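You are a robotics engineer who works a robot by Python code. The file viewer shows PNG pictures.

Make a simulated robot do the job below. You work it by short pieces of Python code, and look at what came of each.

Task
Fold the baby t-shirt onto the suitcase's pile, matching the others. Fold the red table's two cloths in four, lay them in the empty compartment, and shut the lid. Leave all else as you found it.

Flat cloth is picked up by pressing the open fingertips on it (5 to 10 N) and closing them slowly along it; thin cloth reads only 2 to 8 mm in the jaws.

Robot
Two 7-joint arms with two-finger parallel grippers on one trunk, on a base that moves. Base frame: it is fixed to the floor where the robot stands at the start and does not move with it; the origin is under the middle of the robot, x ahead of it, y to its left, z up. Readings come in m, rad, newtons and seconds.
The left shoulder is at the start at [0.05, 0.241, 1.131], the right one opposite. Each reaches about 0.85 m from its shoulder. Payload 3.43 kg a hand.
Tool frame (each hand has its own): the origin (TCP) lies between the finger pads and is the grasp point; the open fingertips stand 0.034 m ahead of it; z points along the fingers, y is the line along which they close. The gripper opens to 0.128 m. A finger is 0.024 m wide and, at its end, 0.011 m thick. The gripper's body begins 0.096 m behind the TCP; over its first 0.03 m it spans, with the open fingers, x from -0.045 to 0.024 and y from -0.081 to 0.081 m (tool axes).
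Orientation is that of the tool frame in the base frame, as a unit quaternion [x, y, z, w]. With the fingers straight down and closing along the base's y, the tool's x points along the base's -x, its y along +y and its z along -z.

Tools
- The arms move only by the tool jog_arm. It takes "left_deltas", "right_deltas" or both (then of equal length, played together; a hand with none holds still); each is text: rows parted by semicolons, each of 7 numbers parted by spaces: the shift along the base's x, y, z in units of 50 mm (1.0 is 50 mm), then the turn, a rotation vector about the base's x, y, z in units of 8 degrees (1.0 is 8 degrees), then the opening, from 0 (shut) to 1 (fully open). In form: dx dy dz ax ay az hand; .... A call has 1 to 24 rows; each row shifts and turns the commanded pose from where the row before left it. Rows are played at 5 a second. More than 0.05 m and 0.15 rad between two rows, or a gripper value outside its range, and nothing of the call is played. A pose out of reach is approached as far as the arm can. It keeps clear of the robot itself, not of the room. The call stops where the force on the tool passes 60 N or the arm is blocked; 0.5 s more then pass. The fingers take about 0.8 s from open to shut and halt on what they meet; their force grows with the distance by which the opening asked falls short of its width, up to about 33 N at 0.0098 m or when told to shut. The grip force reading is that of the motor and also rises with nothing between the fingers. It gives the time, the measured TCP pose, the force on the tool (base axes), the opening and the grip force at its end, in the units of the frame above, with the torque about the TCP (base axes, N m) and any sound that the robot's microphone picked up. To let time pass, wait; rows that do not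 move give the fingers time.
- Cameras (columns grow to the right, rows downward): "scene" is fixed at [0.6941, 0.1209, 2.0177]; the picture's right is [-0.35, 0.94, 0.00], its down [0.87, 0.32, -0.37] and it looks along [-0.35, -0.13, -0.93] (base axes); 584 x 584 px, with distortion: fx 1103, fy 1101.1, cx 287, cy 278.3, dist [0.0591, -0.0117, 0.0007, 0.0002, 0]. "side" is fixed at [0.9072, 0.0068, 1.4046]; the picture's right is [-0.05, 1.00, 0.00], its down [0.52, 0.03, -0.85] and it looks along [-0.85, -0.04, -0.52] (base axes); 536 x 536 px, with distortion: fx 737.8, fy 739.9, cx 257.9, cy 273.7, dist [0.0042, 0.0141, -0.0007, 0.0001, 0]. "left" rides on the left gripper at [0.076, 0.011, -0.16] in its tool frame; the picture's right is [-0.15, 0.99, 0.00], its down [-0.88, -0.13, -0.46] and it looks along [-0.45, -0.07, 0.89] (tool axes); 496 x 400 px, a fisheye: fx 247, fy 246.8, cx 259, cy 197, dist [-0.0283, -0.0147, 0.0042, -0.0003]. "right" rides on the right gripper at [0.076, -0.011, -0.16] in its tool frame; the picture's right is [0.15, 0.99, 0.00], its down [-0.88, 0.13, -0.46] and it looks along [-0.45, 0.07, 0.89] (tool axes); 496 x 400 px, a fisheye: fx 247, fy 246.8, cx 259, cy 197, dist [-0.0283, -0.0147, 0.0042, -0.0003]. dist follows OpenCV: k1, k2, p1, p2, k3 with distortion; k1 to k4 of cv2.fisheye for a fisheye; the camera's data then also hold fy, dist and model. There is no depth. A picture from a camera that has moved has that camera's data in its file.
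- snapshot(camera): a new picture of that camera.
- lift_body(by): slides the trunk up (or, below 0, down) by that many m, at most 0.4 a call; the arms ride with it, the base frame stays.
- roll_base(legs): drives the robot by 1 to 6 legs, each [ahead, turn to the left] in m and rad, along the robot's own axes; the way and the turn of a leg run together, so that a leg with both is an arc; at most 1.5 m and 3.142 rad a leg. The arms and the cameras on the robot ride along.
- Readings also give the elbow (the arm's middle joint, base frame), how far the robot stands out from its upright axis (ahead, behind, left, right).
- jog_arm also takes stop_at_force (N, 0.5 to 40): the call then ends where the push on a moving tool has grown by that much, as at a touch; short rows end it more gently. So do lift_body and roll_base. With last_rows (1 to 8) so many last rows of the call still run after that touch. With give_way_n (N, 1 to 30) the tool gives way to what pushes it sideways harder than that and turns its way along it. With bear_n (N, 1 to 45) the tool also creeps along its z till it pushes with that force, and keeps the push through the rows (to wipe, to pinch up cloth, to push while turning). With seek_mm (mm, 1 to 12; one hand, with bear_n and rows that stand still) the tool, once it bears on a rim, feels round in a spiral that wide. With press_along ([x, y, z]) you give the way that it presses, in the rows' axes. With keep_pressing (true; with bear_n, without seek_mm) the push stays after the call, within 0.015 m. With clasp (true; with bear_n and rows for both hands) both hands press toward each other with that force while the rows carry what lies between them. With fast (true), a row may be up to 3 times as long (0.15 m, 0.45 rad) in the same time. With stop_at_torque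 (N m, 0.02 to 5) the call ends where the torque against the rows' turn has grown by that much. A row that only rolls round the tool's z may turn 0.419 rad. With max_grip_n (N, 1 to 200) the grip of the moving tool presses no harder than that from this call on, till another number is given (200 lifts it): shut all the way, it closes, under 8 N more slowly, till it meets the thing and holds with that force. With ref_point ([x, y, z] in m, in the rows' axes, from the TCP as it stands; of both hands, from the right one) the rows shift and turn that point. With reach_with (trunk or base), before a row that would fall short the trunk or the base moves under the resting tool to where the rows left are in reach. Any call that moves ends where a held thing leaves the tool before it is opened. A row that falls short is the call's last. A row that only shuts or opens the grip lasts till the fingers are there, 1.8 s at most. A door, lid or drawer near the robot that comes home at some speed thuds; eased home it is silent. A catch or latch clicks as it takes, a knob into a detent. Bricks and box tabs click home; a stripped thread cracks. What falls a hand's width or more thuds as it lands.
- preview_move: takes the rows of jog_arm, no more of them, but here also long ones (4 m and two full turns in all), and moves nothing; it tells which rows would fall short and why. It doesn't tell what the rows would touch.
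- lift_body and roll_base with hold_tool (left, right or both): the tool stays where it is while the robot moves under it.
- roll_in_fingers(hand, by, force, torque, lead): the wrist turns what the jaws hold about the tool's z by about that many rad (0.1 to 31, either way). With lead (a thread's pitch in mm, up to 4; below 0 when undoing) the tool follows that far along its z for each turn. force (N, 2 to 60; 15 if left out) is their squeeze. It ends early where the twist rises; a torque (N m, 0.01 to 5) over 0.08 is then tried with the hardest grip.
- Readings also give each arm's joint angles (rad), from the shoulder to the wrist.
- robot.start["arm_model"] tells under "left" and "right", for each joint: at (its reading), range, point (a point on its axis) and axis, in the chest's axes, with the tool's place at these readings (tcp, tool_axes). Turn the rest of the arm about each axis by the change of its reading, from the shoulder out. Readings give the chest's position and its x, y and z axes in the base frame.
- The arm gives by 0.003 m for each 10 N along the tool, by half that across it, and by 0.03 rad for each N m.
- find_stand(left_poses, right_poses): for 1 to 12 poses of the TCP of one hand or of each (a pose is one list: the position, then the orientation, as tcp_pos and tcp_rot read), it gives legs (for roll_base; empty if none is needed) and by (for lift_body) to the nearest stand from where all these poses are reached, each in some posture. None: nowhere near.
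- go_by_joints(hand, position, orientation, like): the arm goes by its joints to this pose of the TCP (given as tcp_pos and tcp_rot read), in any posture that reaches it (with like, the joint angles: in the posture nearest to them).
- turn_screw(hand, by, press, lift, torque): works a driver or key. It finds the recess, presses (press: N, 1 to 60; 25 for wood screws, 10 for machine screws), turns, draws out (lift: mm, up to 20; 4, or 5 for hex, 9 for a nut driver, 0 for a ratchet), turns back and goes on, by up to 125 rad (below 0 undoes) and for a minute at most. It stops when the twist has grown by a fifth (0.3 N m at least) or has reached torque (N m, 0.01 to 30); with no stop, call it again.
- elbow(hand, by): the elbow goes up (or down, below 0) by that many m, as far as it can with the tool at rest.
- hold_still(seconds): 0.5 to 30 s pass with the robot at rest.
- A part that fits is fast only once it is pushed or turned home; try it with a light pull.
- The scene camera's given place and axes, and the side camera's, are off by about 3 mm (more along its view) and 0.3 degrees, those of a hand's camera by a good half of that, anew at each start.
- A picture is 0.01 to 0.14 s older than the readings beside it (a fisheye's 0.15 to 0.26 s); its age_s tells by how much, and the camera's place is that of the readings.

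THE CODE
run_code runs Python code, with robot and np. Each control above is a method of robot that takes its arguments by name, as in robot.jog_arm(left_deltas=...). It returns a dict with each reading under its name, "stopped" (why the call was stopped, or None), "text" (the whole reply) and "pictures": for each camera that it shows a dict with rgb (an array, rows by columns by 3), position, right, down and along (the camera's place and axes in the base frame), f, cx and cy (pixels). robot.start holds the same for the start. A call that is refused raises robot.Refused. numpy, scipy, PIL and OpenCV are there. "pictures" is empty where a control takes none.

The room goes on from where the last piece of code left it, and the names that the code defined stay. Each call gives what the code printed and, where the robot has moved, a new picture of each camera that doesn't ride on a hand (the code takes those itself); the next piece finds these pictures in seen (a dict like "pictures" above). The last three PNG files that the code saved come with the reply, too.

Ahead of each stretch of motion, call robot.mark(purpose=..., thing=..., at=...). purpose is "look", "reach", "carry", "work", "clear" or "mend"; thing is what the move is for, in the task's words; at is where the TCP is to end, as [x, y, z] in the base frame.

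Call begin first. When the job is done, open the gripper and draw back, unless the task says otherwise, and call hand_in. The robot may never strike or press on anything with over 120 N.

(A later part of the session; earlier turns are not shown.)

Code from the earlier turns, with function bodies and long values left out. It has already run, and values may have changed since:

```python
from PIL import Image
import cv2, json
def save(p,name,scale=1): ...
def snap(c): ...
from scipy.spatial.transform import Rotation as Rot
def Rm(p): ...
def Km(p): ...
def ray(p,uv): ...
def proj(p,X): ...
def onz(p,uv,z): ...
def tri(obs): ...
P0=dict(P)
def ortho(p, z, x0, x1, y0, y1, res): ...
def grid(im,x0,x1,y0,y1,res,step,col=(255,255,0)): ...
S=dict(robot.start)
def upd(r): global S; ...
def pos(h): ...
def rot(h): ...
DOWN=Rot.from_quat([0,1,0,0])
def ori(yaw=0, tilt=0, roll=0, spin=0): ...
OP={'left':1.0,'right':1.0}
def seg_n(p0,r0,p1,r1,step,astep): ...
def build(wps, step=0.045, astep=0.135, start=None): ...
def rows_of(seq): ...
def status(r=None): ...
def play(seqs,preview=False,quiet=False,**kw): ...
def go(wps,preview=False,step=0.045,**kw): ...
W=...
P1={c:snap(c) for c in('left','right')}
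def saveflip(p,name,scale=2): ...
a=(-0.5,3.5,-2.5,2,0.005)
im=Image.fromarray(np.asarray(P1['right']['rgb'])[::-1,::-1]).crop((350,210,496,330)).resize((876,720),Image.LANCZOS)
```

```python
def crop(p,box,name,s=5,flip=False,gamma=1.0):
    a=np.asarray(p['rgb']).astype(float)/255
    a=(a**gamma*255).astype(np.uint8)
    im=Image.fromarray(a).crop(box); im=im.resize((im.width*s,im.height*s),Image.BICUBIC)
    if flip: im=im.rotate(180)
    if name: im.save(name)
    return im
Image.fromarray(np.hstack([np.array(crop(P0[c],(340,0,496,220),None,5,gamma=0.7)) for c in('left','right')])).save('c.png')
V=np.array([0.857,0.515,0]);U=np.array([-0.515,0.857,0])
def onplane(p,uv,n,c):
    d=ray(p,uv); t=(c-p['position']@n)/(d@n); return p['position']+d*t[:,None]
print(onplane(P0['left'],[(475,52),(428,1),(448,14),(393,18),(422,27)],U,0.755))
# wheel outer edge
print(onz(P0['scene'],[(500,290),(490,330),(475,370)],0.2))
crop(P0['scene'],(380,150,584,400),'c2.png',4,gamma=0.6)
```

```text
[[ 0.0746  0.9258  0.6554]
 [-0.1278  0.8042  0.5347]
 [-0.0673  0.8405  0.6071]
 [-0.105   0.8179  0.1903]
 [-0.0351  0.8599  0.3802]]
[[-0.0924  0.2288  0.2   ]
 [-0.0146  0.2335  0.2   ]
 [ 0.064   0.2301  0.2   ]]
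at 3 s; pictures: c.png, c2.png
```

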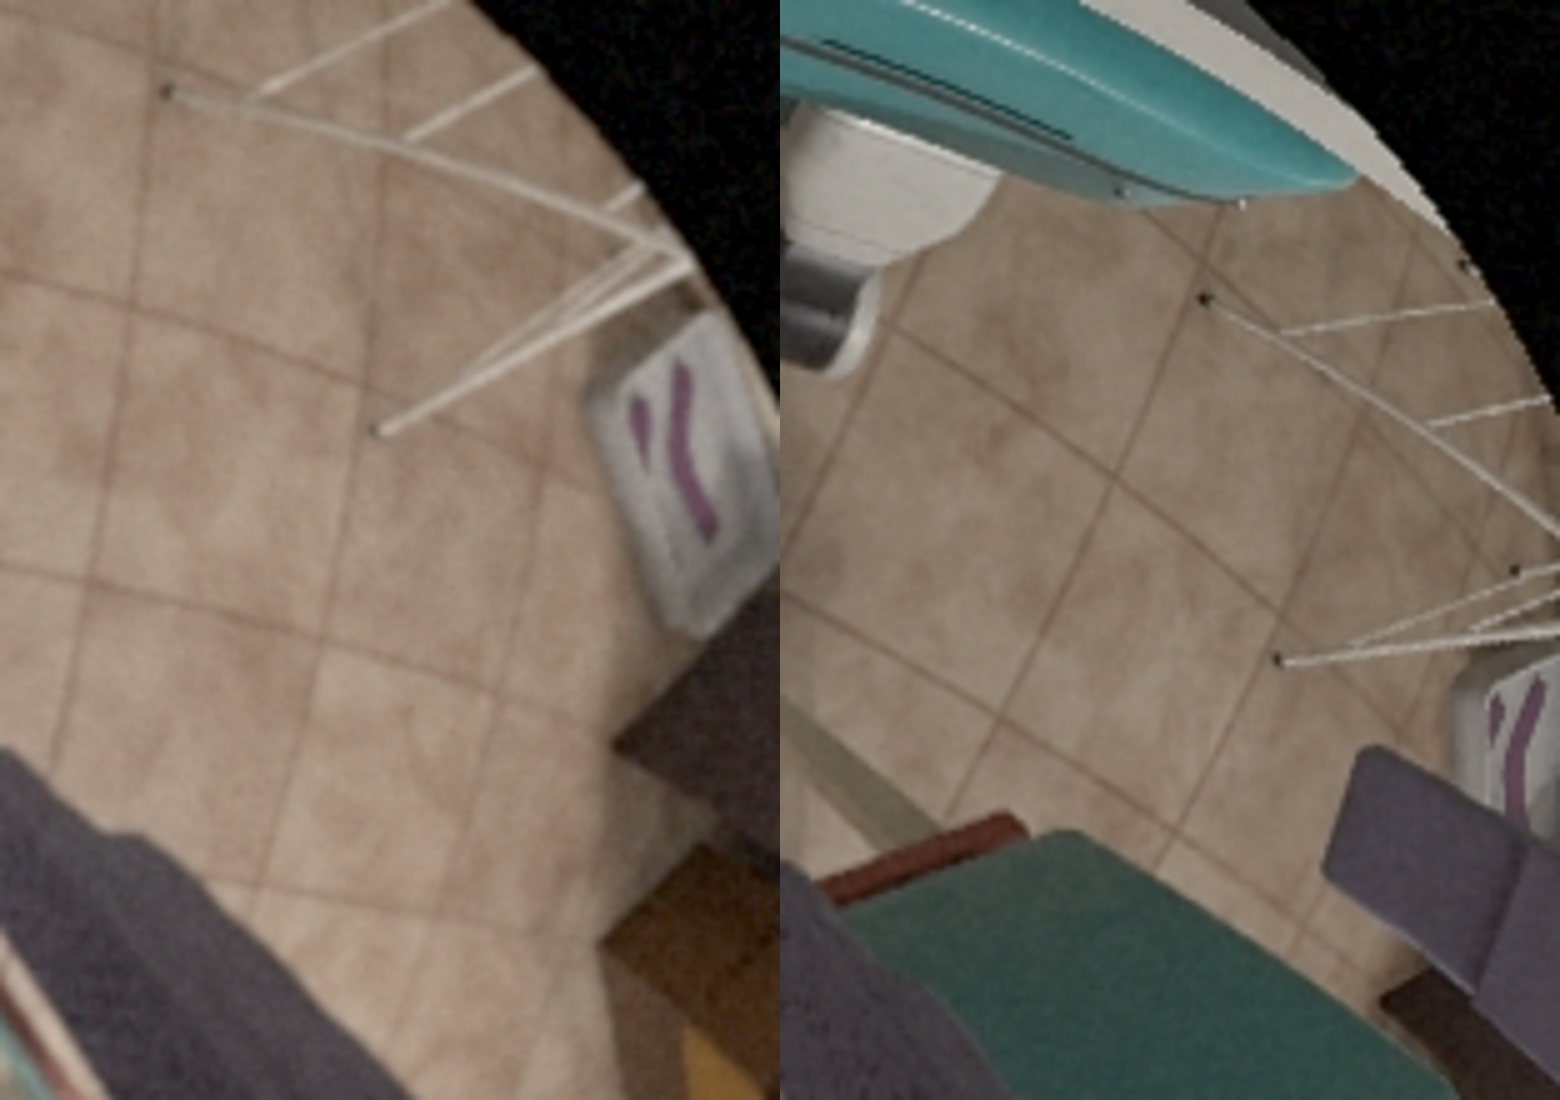

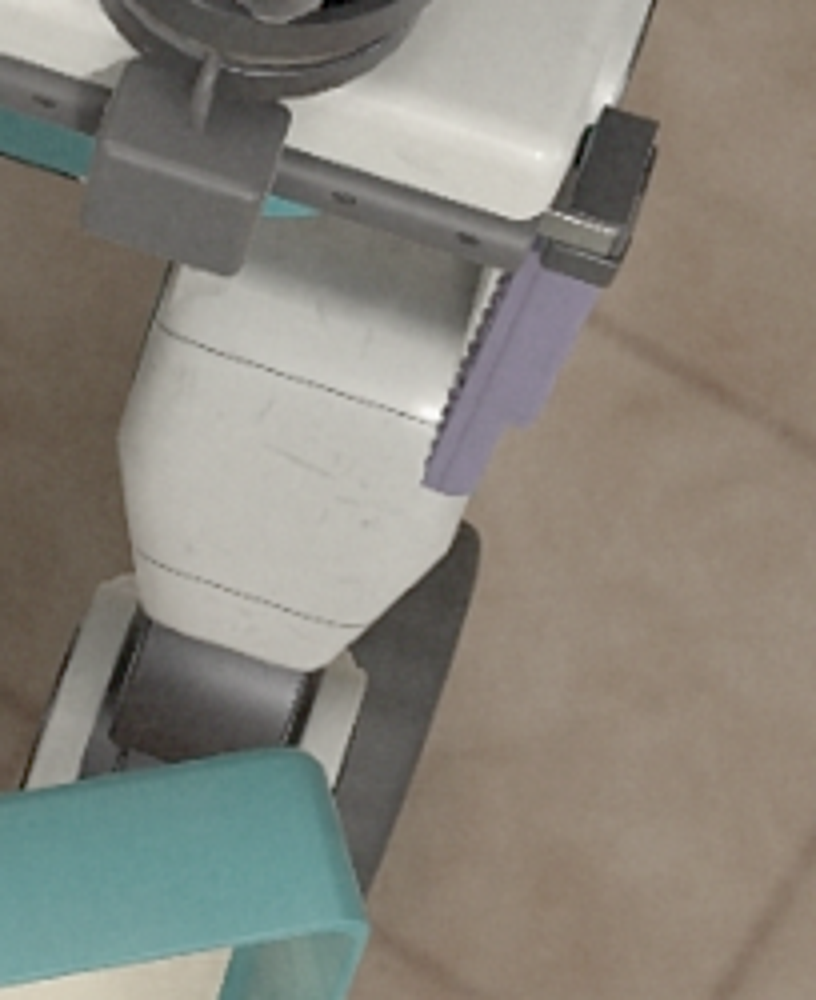

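```python
robot.mark(purpose='reach',thing='the baby t-shirt (drive round to the front of the red table)',at=[1.25,0.05,1.5])
r=upd(robot.roll_base(legs=[[0,np.radians(111)]])); status()
P2={c:snap(c) for c in('left','right')}
saveflip(P2['left'],'l.png');saveflip(P2['right'],'r.png')
```

```text
t 8.4 stopped None base [0.004, -0.0012, 1.977] chest z 1.1308 out [0.51, 0.28, 0.42, 0.34]
  left [-0.3781, 0.2736, 1.4995] z [-0.57  0.59 -0.57] y [-0.73 -0.69  0.01] F [-1.5, -0.7, -0.2] op 0.128 gf 0.0 elb [-0.362, -0.037, 1.417] q [2.958, 0.41, -1.834, 1.133, 1.745, -1.866, 0.846]
  right [0.0465, 0.4989, 1.4999] z [ 0.16  0.75 -0.64] y [-0.98  0.21 -0.  ] F [0.7, 3.4, -1.6] op 0.128 gf 0.0 elb [0.188, 0.242, 1.424] q [2.841, 0.145, -1.963, 0.723, -1.442, 1.958, -2.309]
at 8 s; pictures: scene, side, l.png, r.png
```

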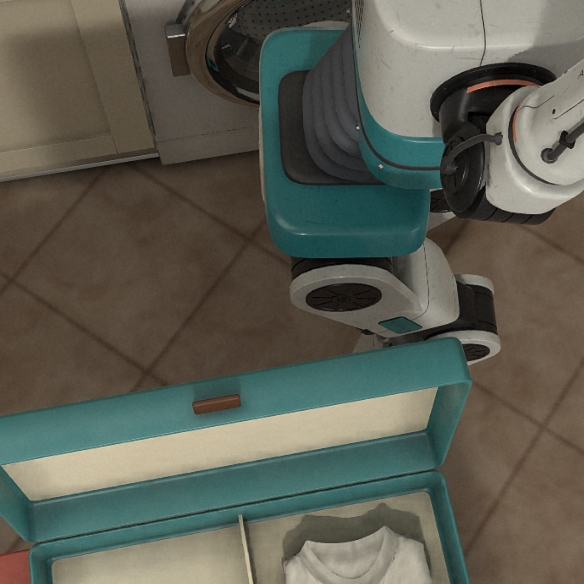

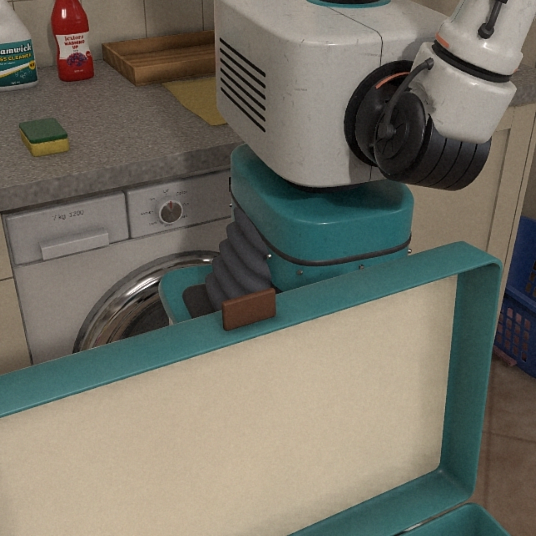

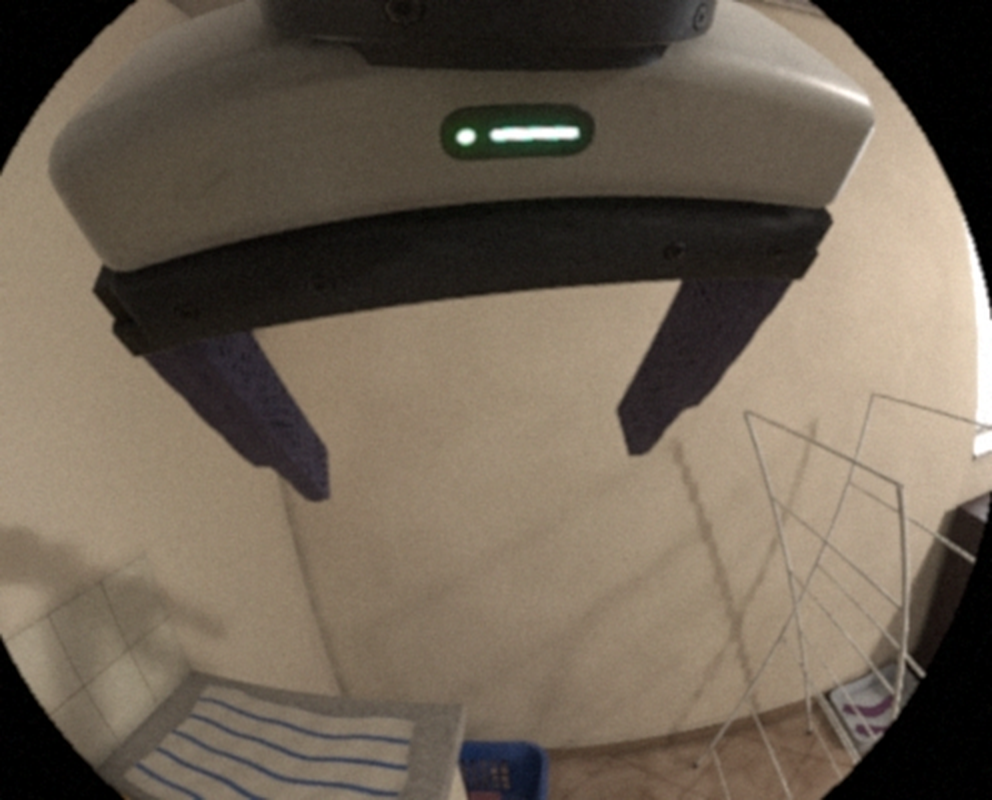

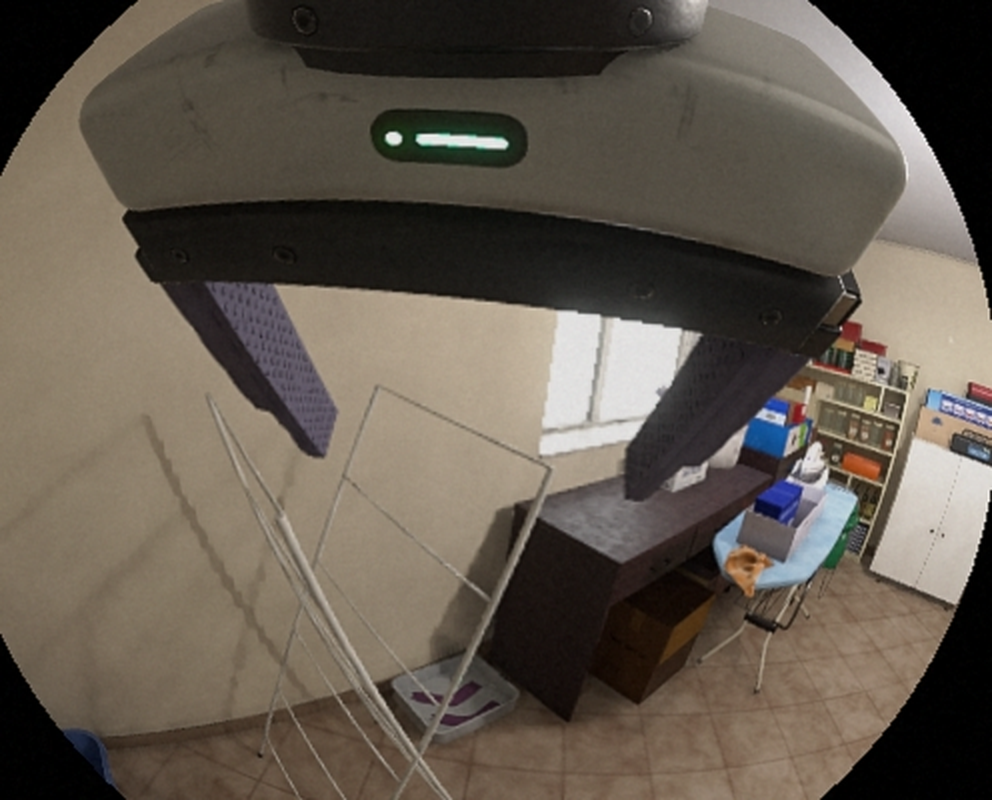

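```python
def fl(x,y): return ((992-x)/2-0.5,(800-y)/2-0.5)
for a,b in [((901,485),(281,515)),((747,411),(209,394)),((873,394),(377,386))]:
    X,e=tri([(P2['left'],fl(*a)),(P2['right'],fl(*b))]); print(X,e,'v,u',X@V,X@U)
X=onplane(P2['right'],[fl(551,467)],U,0.755)[0];print(X,X@V)
for q in [(570,720),(640,702),(700,660),(758,690),(440,742)]:
    X=onz(P2['right'],fl(*q),0)[0];print(X,X@V,X@U)
X=onz(P2['right'],[fl(745,597),fl(790,587)],0.85);print(X,X@V,X@U)
```

```text
[-0.1092  0.8137  1.2869] [[-0.1, -0.6], [0.2, 0.8]] v,u 0.3254711 0.7535788999999999
[-0.4158  1.3245  1.2843] [[-0.1, -0.4], [0.0, 0.5]] v,u 0.32577690000000004 1.3492335
[-0.0531  1.5527  1.2825] [[-0.0, -0.2], [0.0, 0.3]] v,u 0.7541338 1.3580104
[0.2584 1.0363 1.2857] 0.7551544700799578
[0.7315 1.5529 0.    ] 1.4266281620339145 0.9540845108870757
[1.0698 1.6028 0.    ] 1.7422776860846507 0.822672893922076
[1.5031 1.811  0.    ] 2.220849001274067 0.7779134177144368
[1.6994 1.5045 0.    ] 2.231203490786943 0.41411313192381694
[0.2081 1.4684 0.    ] 0.934580901141708 1.1512521874342792
[[0.9734 1.2109 0.85  ]
 [1.1771 1.2206 0.85  ]] [1.4578 1.6374] [0.5365 0.4398]
at 8 s; pictures: none, as the robot has not moved
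```

```python
print(tri([(P1['left'],fl(294,487)),(P2['right'],fl(857,492))]))
print(tri([(P1['left'],fl(222,634)),(P2['right'],fl(750,596))]))
print(tri([(P1['left'],fl(330,694)),(P2['right'],fl(758,690))]))
def ortho2(p,z,o,ex,x0,x1,y0,y1,res):
    ex=np.array(ex,float)[:2]; ey=np.array([-ex[1],ex[0]])
    xs=np.arange(x1,x0,-res); ys=np.arange(y1,y0,-res)
    X,Y=np.meshgrid(xs,ys,indexing='ij')
    Q=np.array(o)[:2]+X.reshape(-1,1)*ex+Y.reshape(-1,1)*ey
    uv=proj(p,np.c_[Q,np.full(X.size,z)]).astype(np.float32)
    return cv2.remap(np.asarray(p['rgb']),uv[:,0].reshape(X.shape),uv[:,1].reshape(X.shape),cv2.INTER_CUBIC)
a=(0.6,2.8,-0.5,1.3,0.0025)
Image.fromarray(np.hstack([grid(ortho2(p,0.85,(0,0),V,*a),*a,0.2) for p in(P1['left'],P2['right'])])).save('o.png')
```

```text
(array([2.2976, 1.8449, 0.8742]), [[0.6, 1.5], [0.3, -1.6]])
(array([1.0322, 1.246 , 0.818 ]), [[0.3, 0.7], [0.2, -0.7]])
(array([1.687 , 1.4923, 0.0004]), [[0.6, 0.9], [0.3, -1.0]])
at 8 s; pictures: o.png
```

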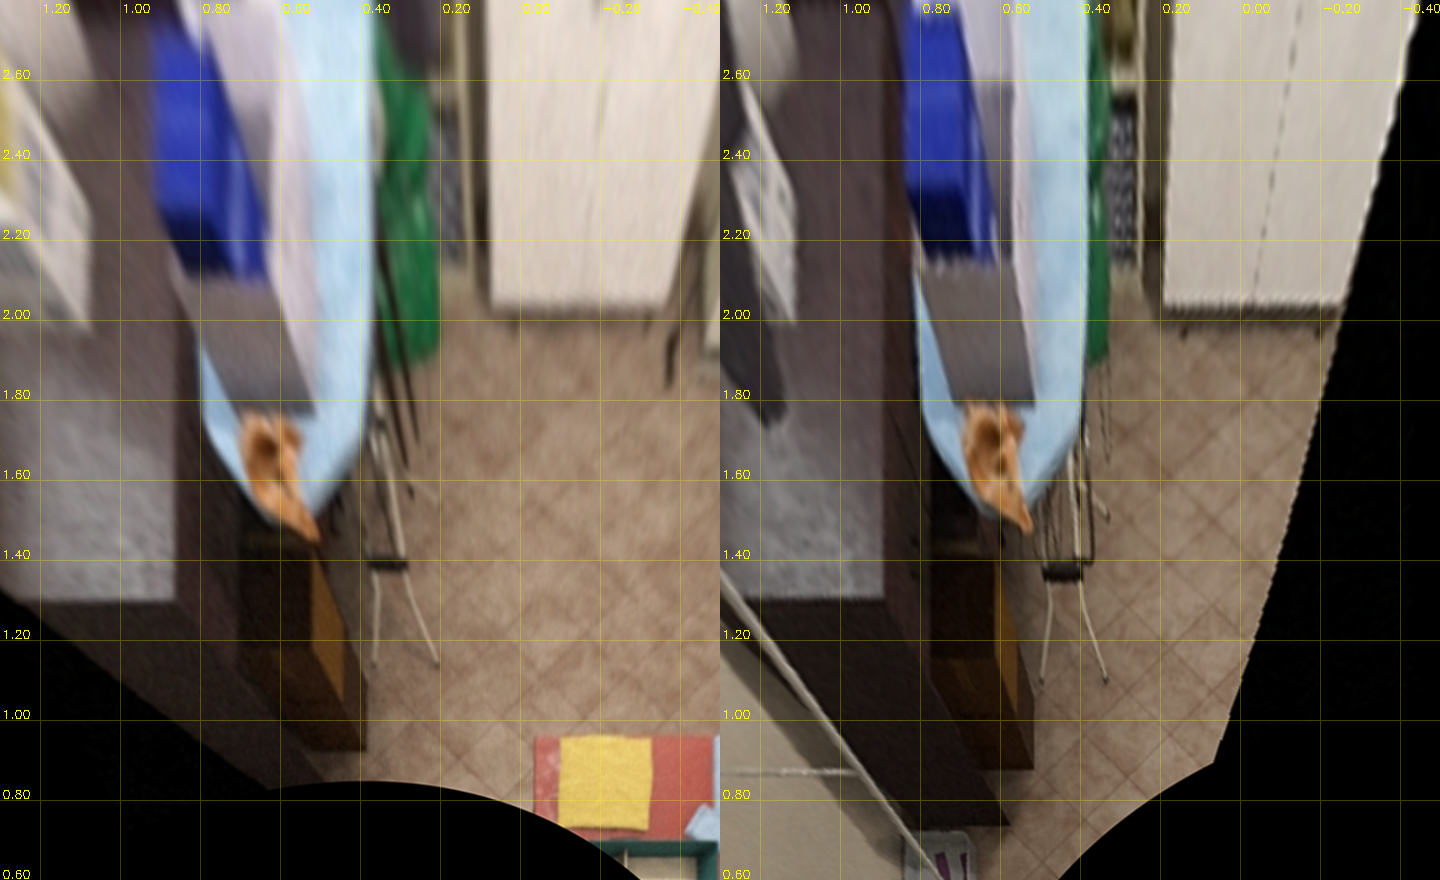

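```python
robot.mark(purpose='reach',thing='the baby t-shirt (drive round to the front of the red table)',at=[1.25,0.05,1.58])
upd(robot.lift_body(by=0.08))
def bpose():
    x,y,h=S['robot x, y, heading']; return np.array([x,y,0])@V,np.array([x,y,0])@U,(np.degrees(h)-31+180)%360-180
v,u,h=bpose(); print(v,u,h)
R=(0.33-u)/(1-np.cos(np.radians(h)))
r=upd(robot.roll_base(legs=[[R*np.radians(h),-np.radians(h)]])); status(); print(bpose())
P3={c:snap(c) for c in('left','right')}
saveflip(P3['left'],'l.png');saveflip(P3['right'],'r.png')
```

```text
0.00281 -0.0030884000000000003 82.15916453833756
t 14.4 stopped None base [0.1589, 0.4681, 0.512] chest z 1.2103 out [0.51, 0.28, 0.42, 0.34]
  left [0.3906, 0.8749, 1.5799] z [ 0.53  0.63 -0.57] y [-0.76  0.65  0.01] F [-0.8, 1.3, -0.4] op 0.128 gf 0.0 elb [0.084, 0.825, 1.497] q [2.958, 0.408, -1.836, 1.129, 1.747, -1.866, 0.843]
  right [0.6606, 0.4773, 1.58] z [ 0.76 -0.08 -0.64] y [0.1  0.99 0.  ] F [4.5, 0.7, -0.1] op 0.128 gf 0.2 elb [0.421, 0.31, 1.503] q [2.838, 0.145, -1.957, 0.717, -1.447, 1.96, -2.311]
(np.float64(0.3772488), np.float64(0.3193282), np.float64(-1.664560889301839))
at 14 s; pictures: scene, side, l.png, r.png
```

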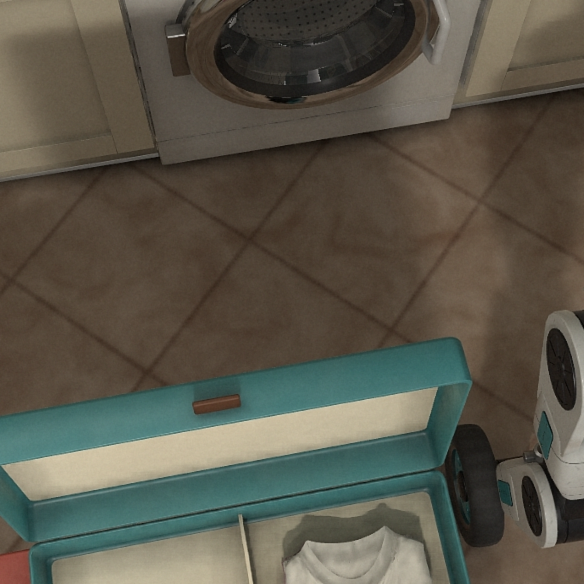

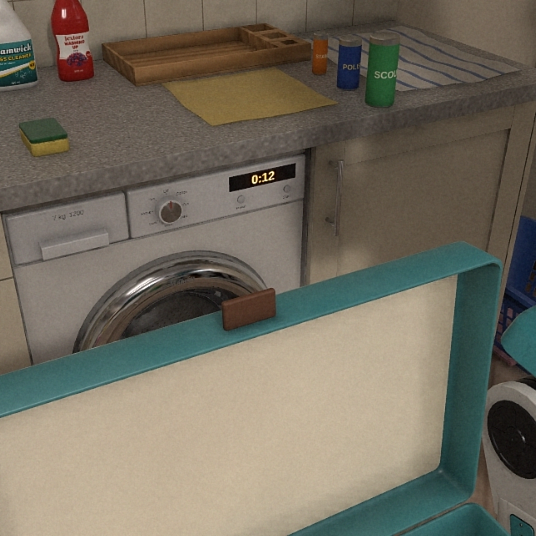

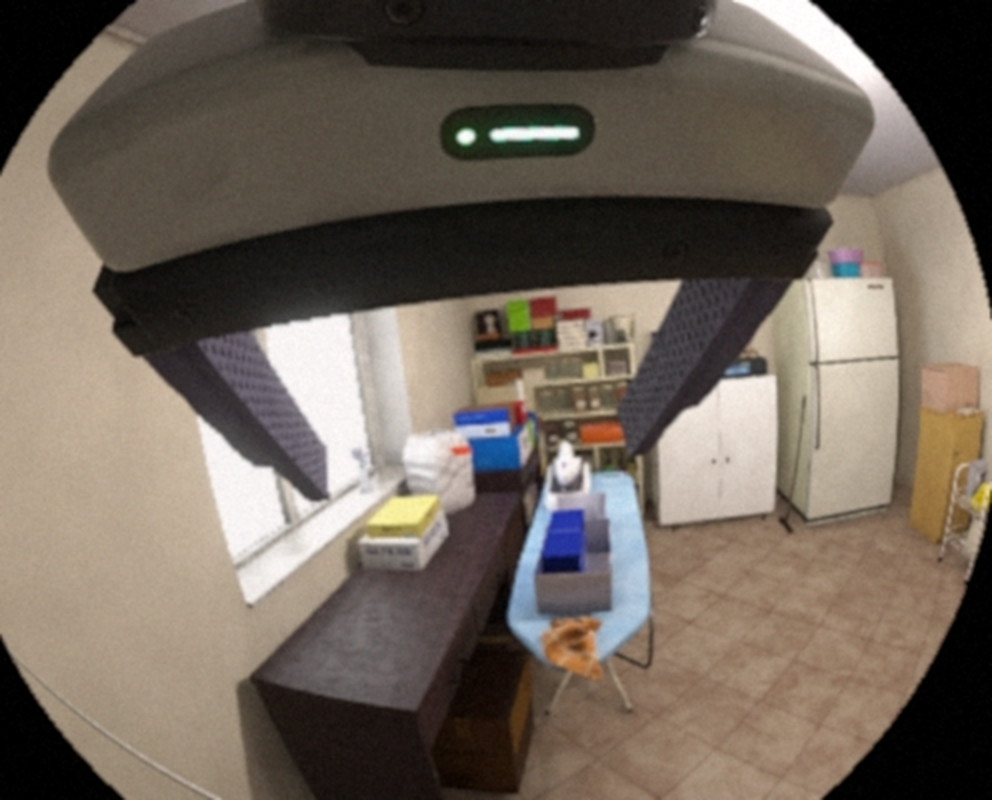

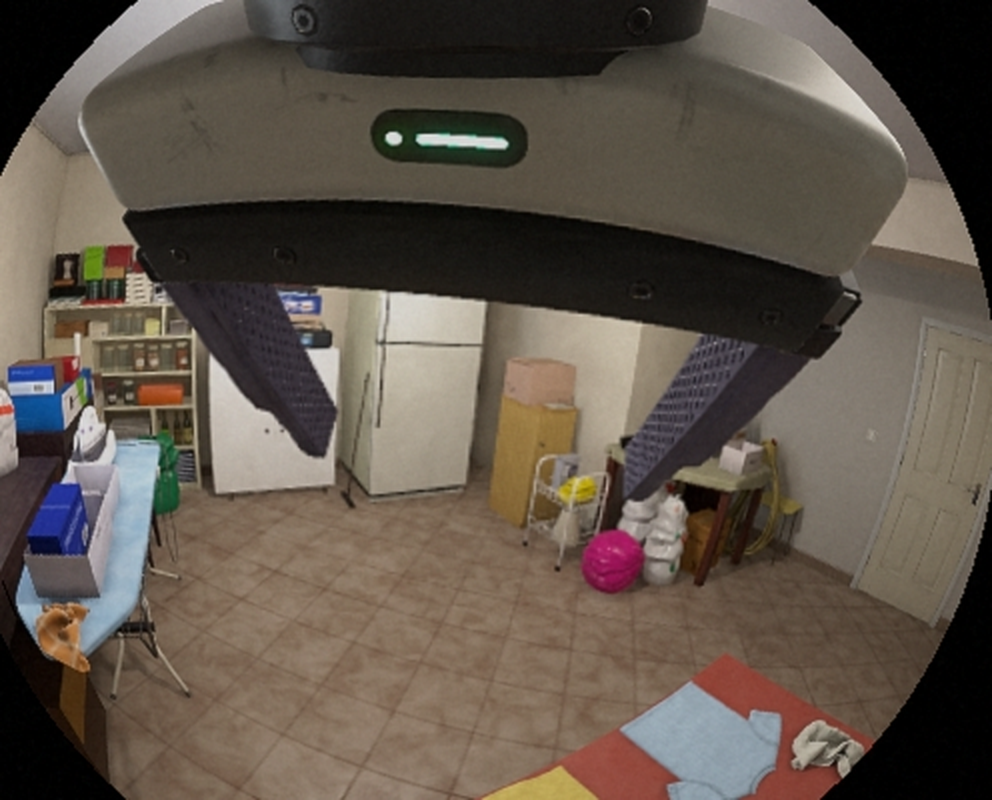

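```python
v,u,h=bpose()
r=upd(robot.roll_base(legs=[[1.027-v,-np.radians(h)],[0.42*np.pi/2,-np.pi/2]])); print(r['stopped'],bpose())
v,u,h=bpose()
if not r['stopped']:
    from scipy.optimize import fsolve
    def sim(p,legs):
        v,u,h=p[0],p[1],np.radians(p[2])
        for d,a in legs:
            c=d*np.sinc(a/2/np.pi); v+=c*np.cos(h+a/2); u+=c*np.sin(h+a/2); h+=a
        return np.array([v,u,np.degrees(h)])
    a1=np.radians(-90-h)
    sol=fsolve(lambda x: sim((v,u,h),[[x[0],a1],[x[1],-np.pi/2]])[:2]-np.array([1.32,-0.68]),[0.45,0.2])
    print(sol)
    r=upd(robot.roll_base(legs=[[sol[0],a1],[sol[1],-np.pi/2]])); status(); print(bpose())
P4={c:snap(c) for c in('left','right')}
saveflip(P4['left'],'l.png');saveflip(P4['right'],'r.png')
```

```text
None (np.float64(1.4559313), np.float64(-0.11308930000000006), np.float64(-89.6708782213963))
[0.4297 0.2155]
t 29.0 stopped None base [1.4787, 0.093, -2.598] chest z 1.2103 out [0.51, 0.28, 0.42, 0.34]
  left [1.2607, -0.3192, 1.58] z [-0.5  -0.65 -0.57] y [ 0.78 -0.62  0.01] F [2.0, -1.7, -0.3] op 0.128 gf 0.0 elb [1.565, -0.258, 1.497] q [2.957, 0.408, -1.833, 1.127, 1.744, -1.868, 0.843]
  right [0.9766, 0.068, 1.5796] z [-0.76  0.05 -0.64] y [-0.06 -1.   -0.  ] F [-4.9, -0.5, -0.9] op 0.128 gf 0.1 elb [1.21, 0.245, 1.503] q [2.84, 0.145, -1.955, 0.721, -1.447, 1.96, -2.309]
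(np.float64(1.3151408999999998), np.float64(-0.6818295), np.float64(-179.85443517498786))
at 29 s; pictures: scene, side, l.png, r.png
```

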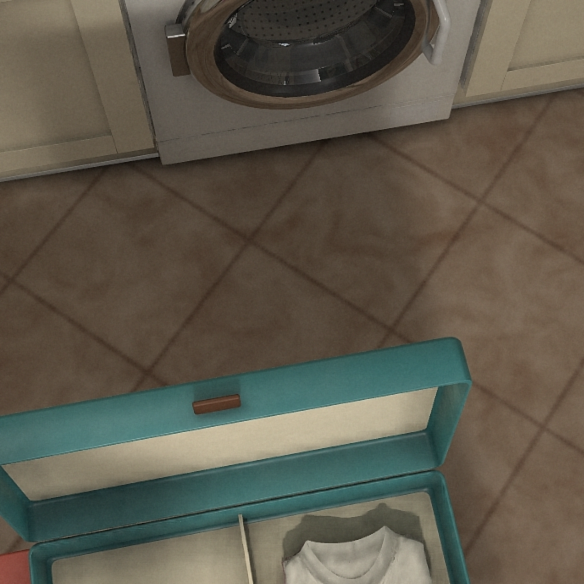

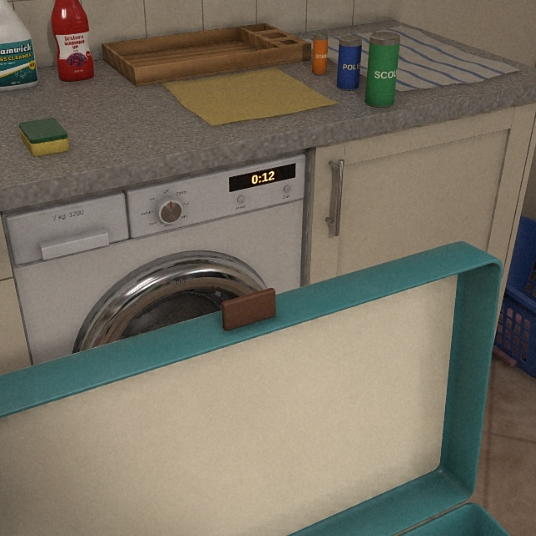

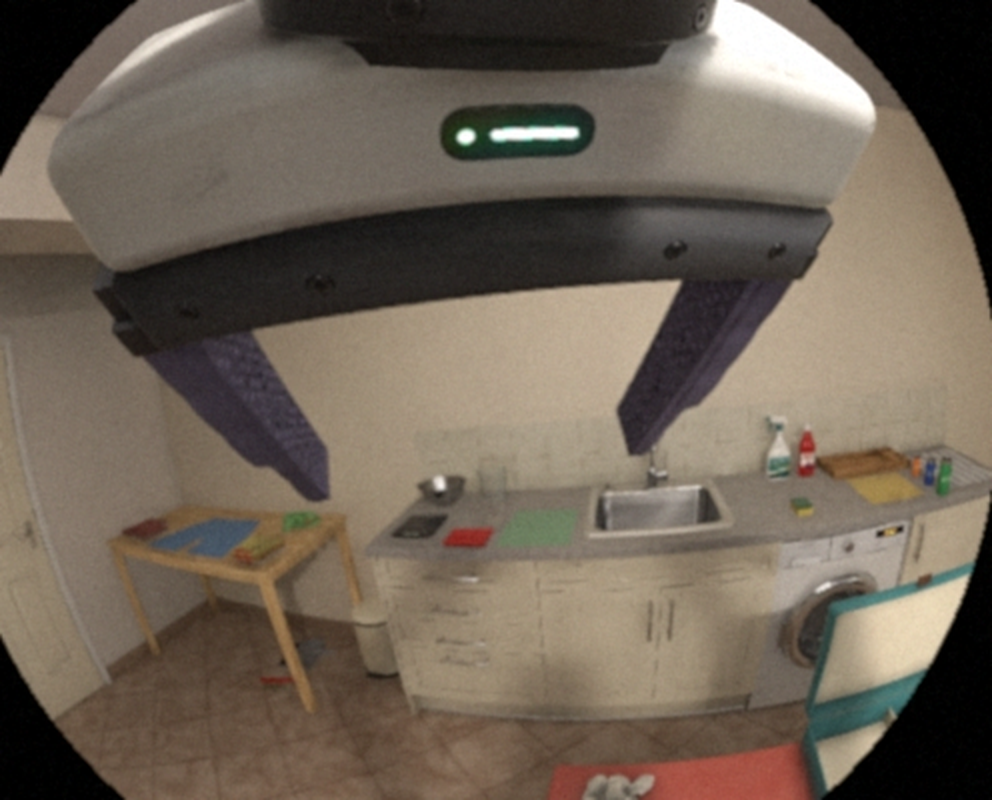

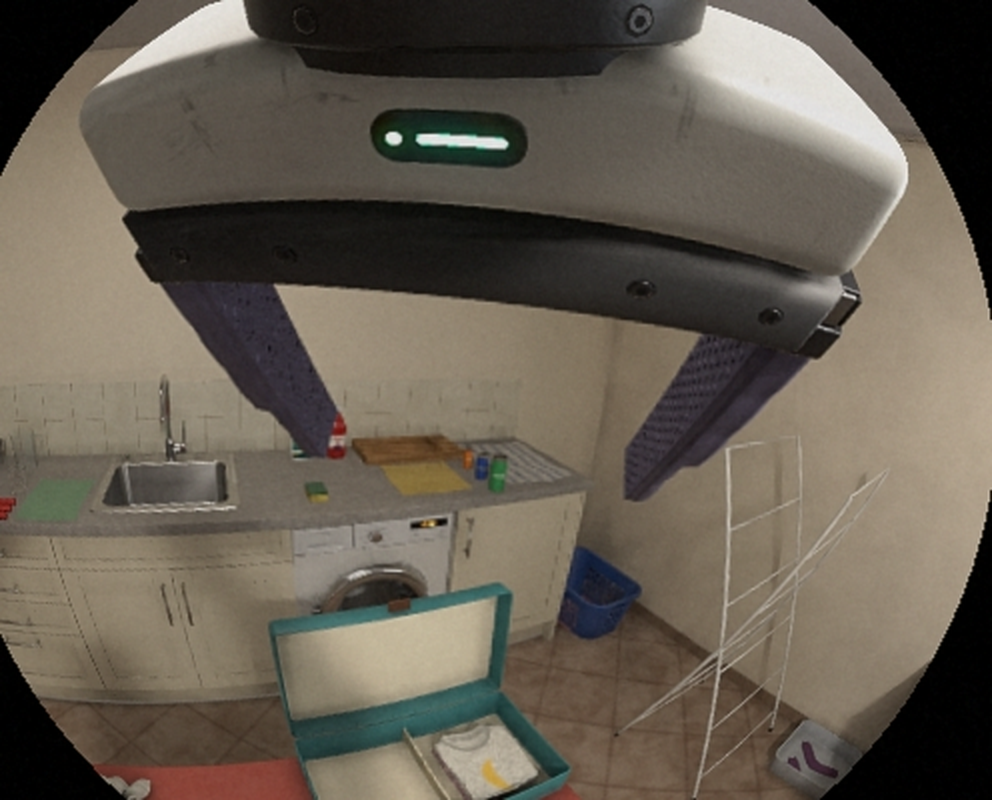

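```python
TH=np.radians(211.0); EX=np.array([np.cos(TH),np.sin(TH),0]); EY=np.array([-np.sin(TH),np.cos(TH),0]); EZ=np.array([0,0,1.])
O=1.027*V-0.04*U
RT=Rot.from_euler('z',TH)
def B(x,y=None,z=None):
    if y is None: x,y,z=x
    return O+x*EX+y*EY+z*EZ
def T(p):
    p=np.array(p,float)-O; return np.stack([p@EX,p@EY,p[...,2]],-1)
def oT(*a,**k): return RT*ori(*a,**k)
def baseT():
    x,y,h=S['robot x, y, heading']; t=T([x,y,0]); return np.array([t[0],t[1],(np.degrees(h-TH)+180)%360-180])
def status(r=None):
    print('t',S['t'],'stopped',S.get('stopped'),'baseT',baseT().round(3),'chest z',S['chest position'][2])
    for h in('left','right'):
        R_=RT.inv()*rot(h)
        print(' ',h,'tcp',T(pos(h)).round(4),'tip',T(pos(h)+rot(h).apply([0,0,0.034])).round(4),'z',R_.apply([0,0,1]).round(2),'y',R_.apply([0,1,0]).round(2),'F',RT.inv().apply(S[h+'_contact_force']).round(1),'op',S[h+'_opening'],'gf',S[h+'_finger_force'],'\n     elb',T(S[h+'_elbow']).round(2),'q',S[h+'_joint angles'])
def topv(p,z,x0,x1,y0,y1,res=0.001,step=0.05,g=True,gamma=1.0):
    im=ortho2(p,z,O,EX,x0,x1,y0,y1,res)
    if gamma!=1: im=(255*(im/255.)**gamma).astype(np.uint8)
    return grid(im,x0,x1,y0,y1,res,step) if g else im
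def sv(name,*ims): Image.fromarray(np.hstack(ims)).save(name)
status()
W=[{'left':(B(0.13,0.80,1.36),oT(10,22),1),'right':(B(0.20,0.40,1.36),oT(-30,25),1)},
   {'left':(B(0.12,0.70,1.12),oT(0,0),1),'right':(B(0.24,0.30,1.08),oT(-35,5),1)}]
go(W,preview=True);
```

```text
t 29.0 stopped None baseT [-0.289  0.642  0.146] chest z 1.2103
  left tcp [0.1106 0.883  1.58  ] tip [0.1366 0.8929 1.5605] z [ 0.76  0.29 -0.57] y [-0.35  0.94  0.01] F [-0.8  2.5 -0.3] op 0.128 gf 0.0 
     elb [-0.18  0.99  1.5 ] q [2.957, 0.408, -1.833, 1.127, 1.744, -1.868, 0.843]
  right tcp [0.1547 0.4048 1.5796] tip [0.1761 0.3899 1.5577] z [ 0.63 -0.44 -0.64] y [ 0.57  0.82 -0.  ] F [ 4.5 -2.1 -0.9] op 0.128 gf 0.1 
     elb [-0.14  0.37  1.5 ] q [2.84, 0.145, -1.955, 0.721, -1.447, 1.96, -2.309]
13 rows: every row is in reach
at 29 s; pictures: scene, side
```

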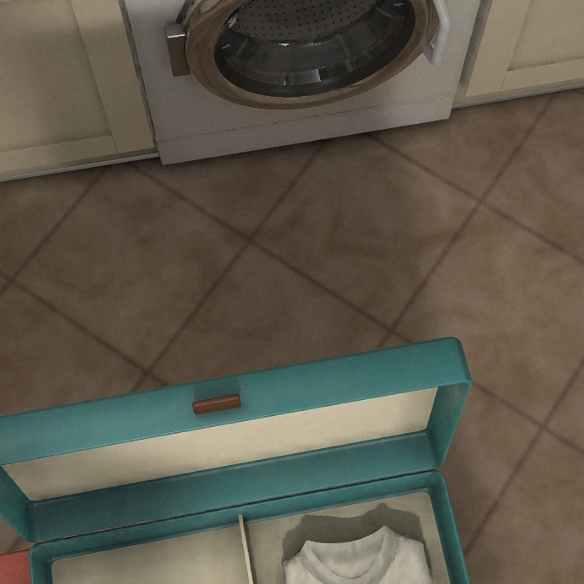

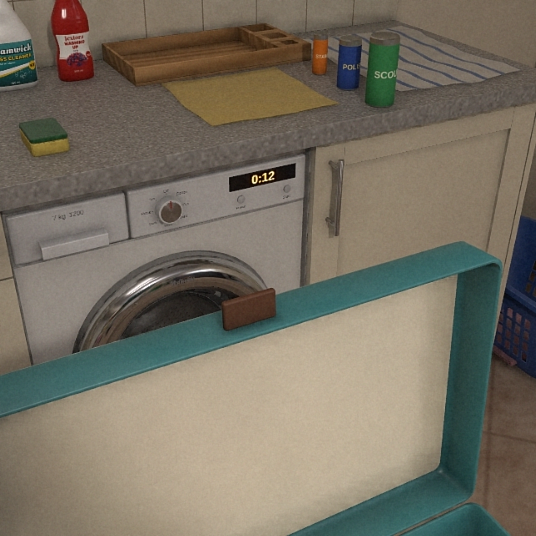

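```python
W=[{'left':(B(0.12,0.80,1.36),oT(10,22),1),'right':(B(0.17,0.33,1.34),oT(-32,25),1)},
   {'left':(B(0.12,0.70,1.12),oT(0,0),1),'right':(B(0.29,0.25,1.02),oT(-35,8),1)}]
robot.mark(purpose='look',thing="the suitcase's pile and the baby t-shirt",at=B(0.29,0.25,1.02).tolist())
r=go(W)
def snaps(c,n=4):
    ps=[snap(c) for _ in range(n)]
    p=dict(ps[-1]); p['rgb']=np.mean([np.asarray(q['rgb'],float) for q in ps],0).round().astype(np.uint8); return p
def look(n=4): return {c:snaps(c,n) for c in('left','right')}
P5=look()
saveflip(P5['left'],'l.png');saveflip(P5['right'],'r.png')
crop(P5['right'],(170,140,350,270),'c.png',6,flip=True,gamma=0.8);
```

```text
["left joints allow a turn about the tool's z of: [4.363, -2.269]", "right joints allow a turn about the tool's z of: [5.236, -0.698]"]
t 32.9 stopped None baseT [-0.288  0.642  0.146] chest z 1.2099
  left tcp [0.1209 0.6997 1.1196] tip [0.1209 0.6997 1.0856] z [ 0.  0. -1.] y [0. 1. 0.] F [ 0.1  0.6 -0.4] op 0.128 gf 0.0 
     elb [0.   0.97 1.38] q [2.215, 0.358, -1.885, 1.717, 2.157, -1.442, 1.215]
  right tcp [0.2896 0.25   1.0203] tip [0.2934 0.2473 0.9866] z [ 0.11 -0.08 -0.99] y [0.57 0.82 0.  ] F [ 4.1 -0.6  0.5] op 0.128 gf 0.0 
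     elb [-0.02  0.19  1.29] q [1.993, 0.813, -2.149, 1.257, -1.33, 1.34, -2.171]
at 33 s; pictures: scene, side, l.png, r.png, c.png
```

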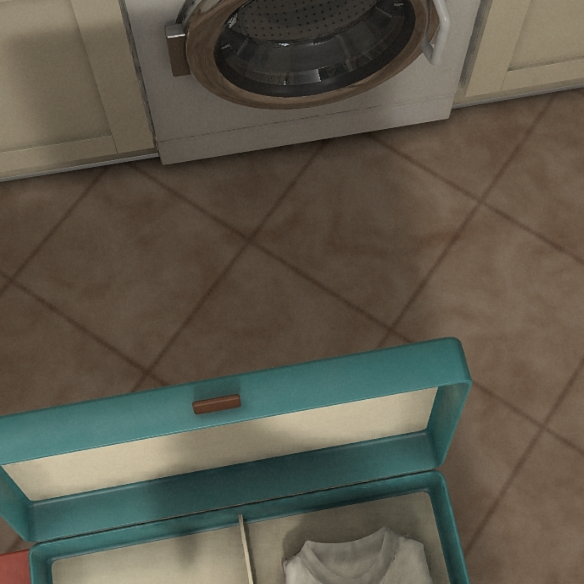

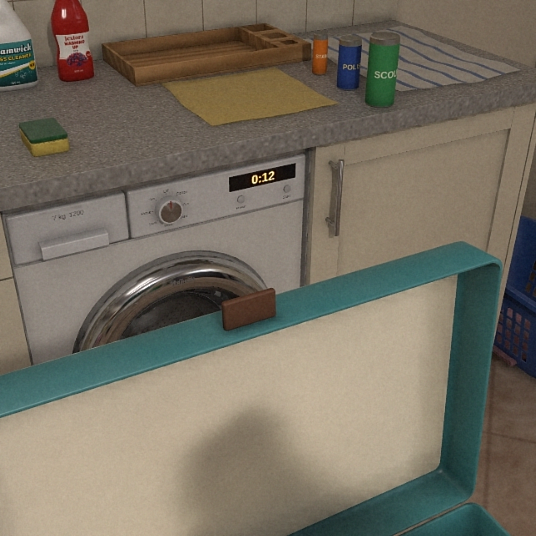

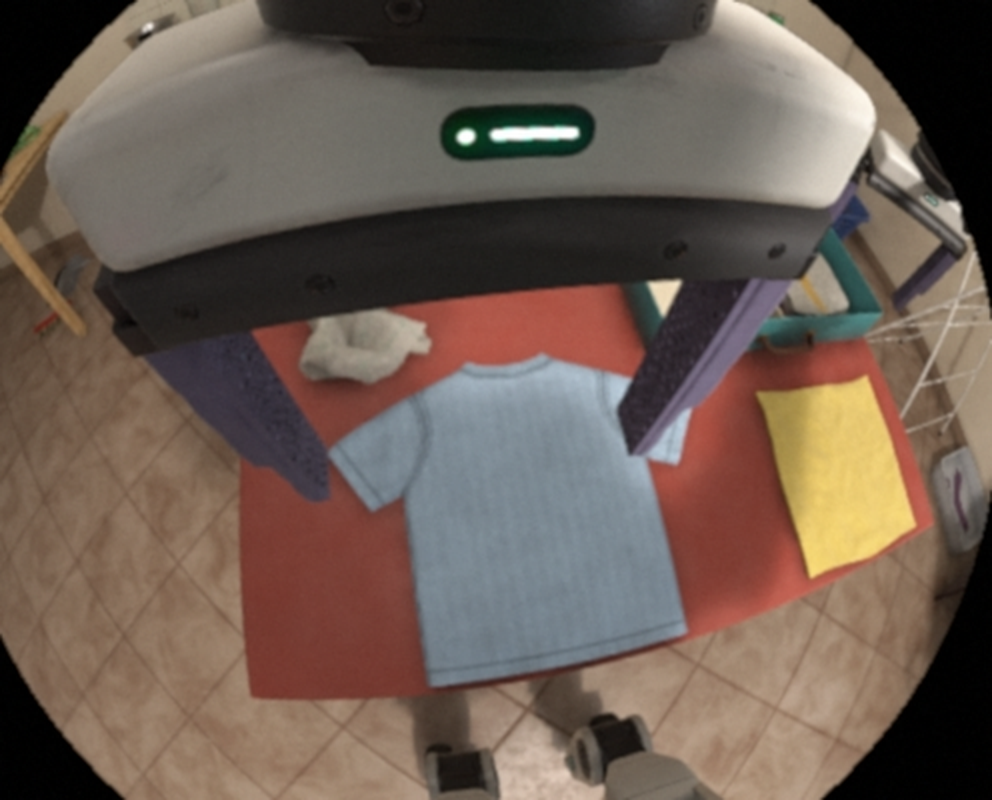

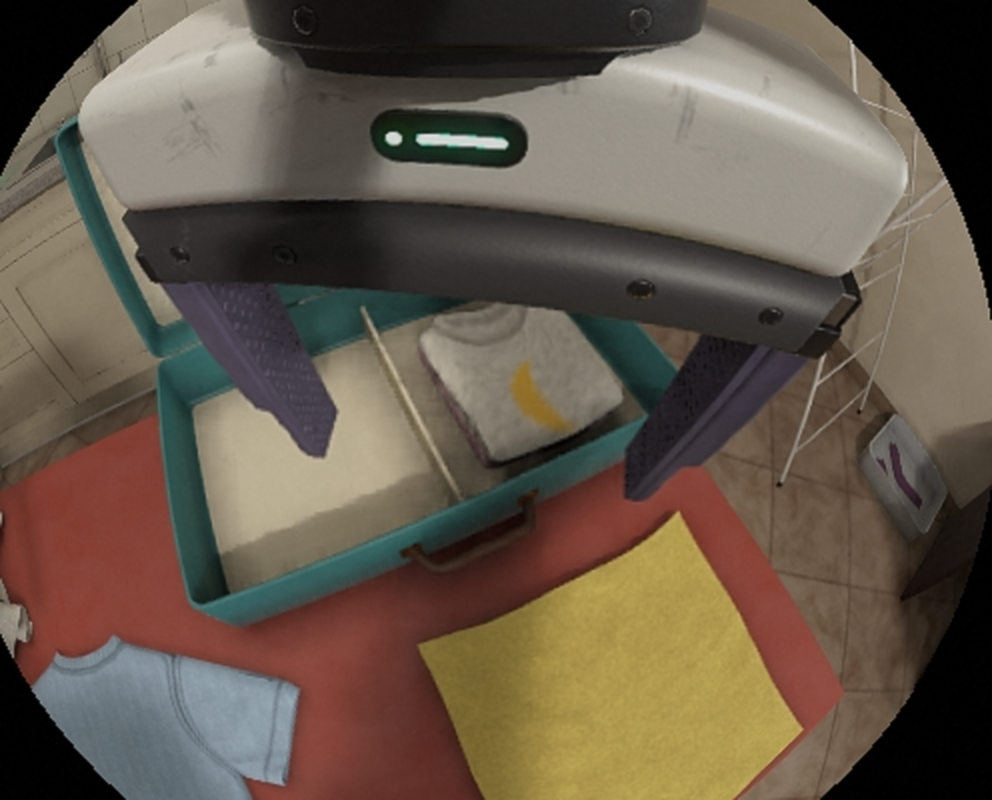

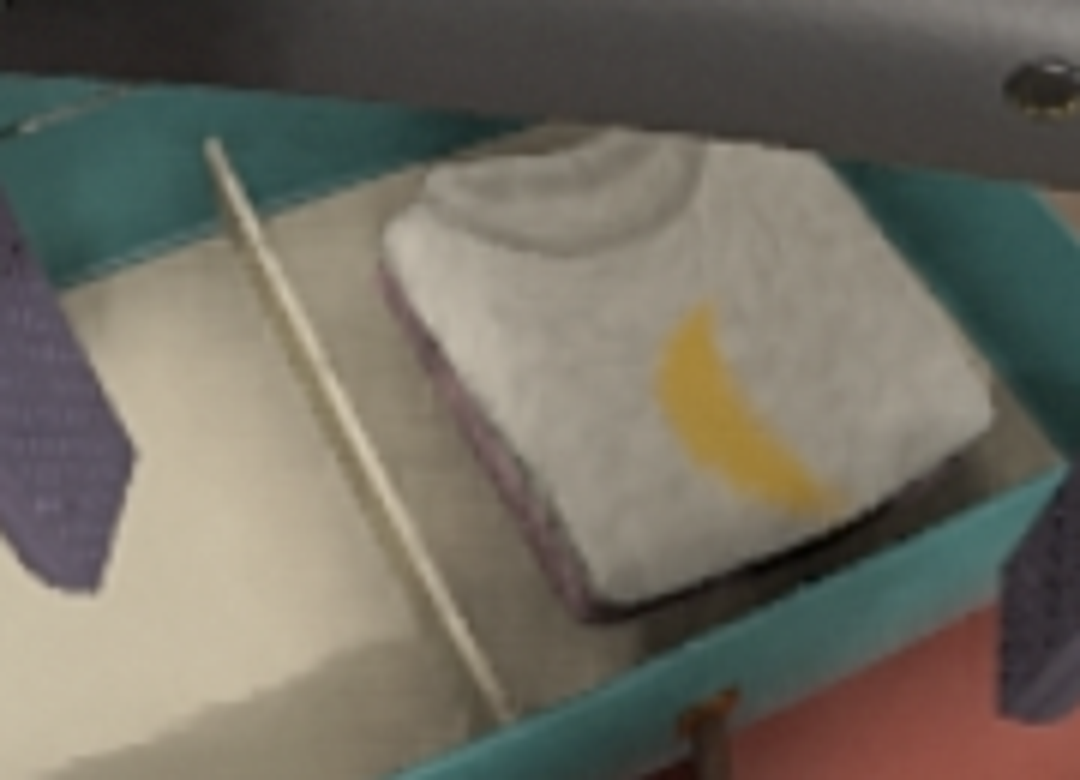

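```python
def triT(obs):
    X,e=tri(obs); return T(X).round(4),e
print('yellow far-left',triT([(P5['left'],fl(757,392)),(P5['right'],fl(418,645))]))
print('yellow far-right',triT([(P5['left'],fl(867,376)),(P5['right'],fl(679,511))]))
print('yellow near-right',triT([(P5['left'],fl(915,526)),(P5['right'],fl(803,729))]))
print('sleeve',triT([(P5['left'],fl(678,464)),(P5['right'],fl(286,784))]))
print('collar',triT([(P5['left'],fl(544,354)),(P5['right'],fl(114,635))]))
print('table D',triT([(P5['left'],fl(932,522)),(P5['right'],fl(843,690))]))
print('pile collar L',triT([(P5['right'],fl(434,320)),(seen['scene'],(305,541))]))
print('pile shoulder L',triT([(P5['right'],fl(421,338)),(seen['scene'],(284,563))]))
print('pile near R',triT([(P5['right'],fl(623,398)),(P5['left'],fl(848,307)),(P4['right'],fl(538,772))]))
print('divider far',triT([(P5['right'],fl(362,307)),(seen['scene'],(240,515))]))
print('case far-left',triT([(P5['right'],fl(158,362)),(seen['scene'],(31,546))]))
print('case near-left',triT([(P5['right'],fl(195,606)),(P1['left'],fl(753,716)),(P1['right'],fl(213,733))]))
a=(-0.05,0.65,-0.05,1.0,0.001)
sv('o.png',topv(P5['left'],0.785,*a))
a=(-0.05,0.65,-0.05,0.75,0.001)
sv('o2.png',topv(P5['right'],0.785,*a),topv(P5['right'],0.83,*a))
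a=(0.3,0.62,-0.02,0.3,0.0005)
sv('o3.png',topv(P0['scene'],0.83,*a),topv(P5['right'],0.83,*a),topv(P4['right'],0.83,*a))
```

```text
yellow far-left (array([0.2591, 0.3077, 0.7866]), [[-0.1, -0.1], [0.2, 0.2]])
yellow far-right (array([0.256 , 0.0568, 0.7844]), [[0.0, 0.0], [-0.0, -0.0]])
yellow near-right (array([0.005 , 0.0653, 0.7829]), [[-0.2, -0.1], [0.4, 0.1]])
sleeve (array([0.1879, 0.4557, 0.7825]), [[-0.0, -0.1], [0.1, 0.1]])
collar (array([0.3538, 0.5804, 0.7817]), [[0.0, 0.1], [-0.1, -0.2]])
table D (array([-0.0056, -0.0037,  0.7715]), [[-0.2, -0.1], [0.4, 0.0]])
pile collar L (array([0.5405, 0.1641, 0.8037]), [[-0.9, 0.0], [-1.7, -0.4]])
pile shoulder L (array([0.521 , 0.1888, 0.8068]), [[0.0, -0.0], [0.1, 0.0]])
pile near R (array([0.3735, 0.0446, 0.807 ]), [[-0.9, 1.3], [0.2, 0.1], [0.2, -0.6]])
divider far (array([0.5779, 0.2285, 0.8192]), [[-1.0, 0.2], [-2.0, -0.1]])
case far-left (array([0.5805, 0.4462, 0.8503]), [[-1.3, 0.7], [-2.9, 1.3]])
case near-left (array([0.332 , 0.4502, 0.8461]), [[1.1, 0.4], [0.5, -0.5], [-0.1, 0.3]])
at 33 s; pictures: o.png, o2.png, o3.png
```

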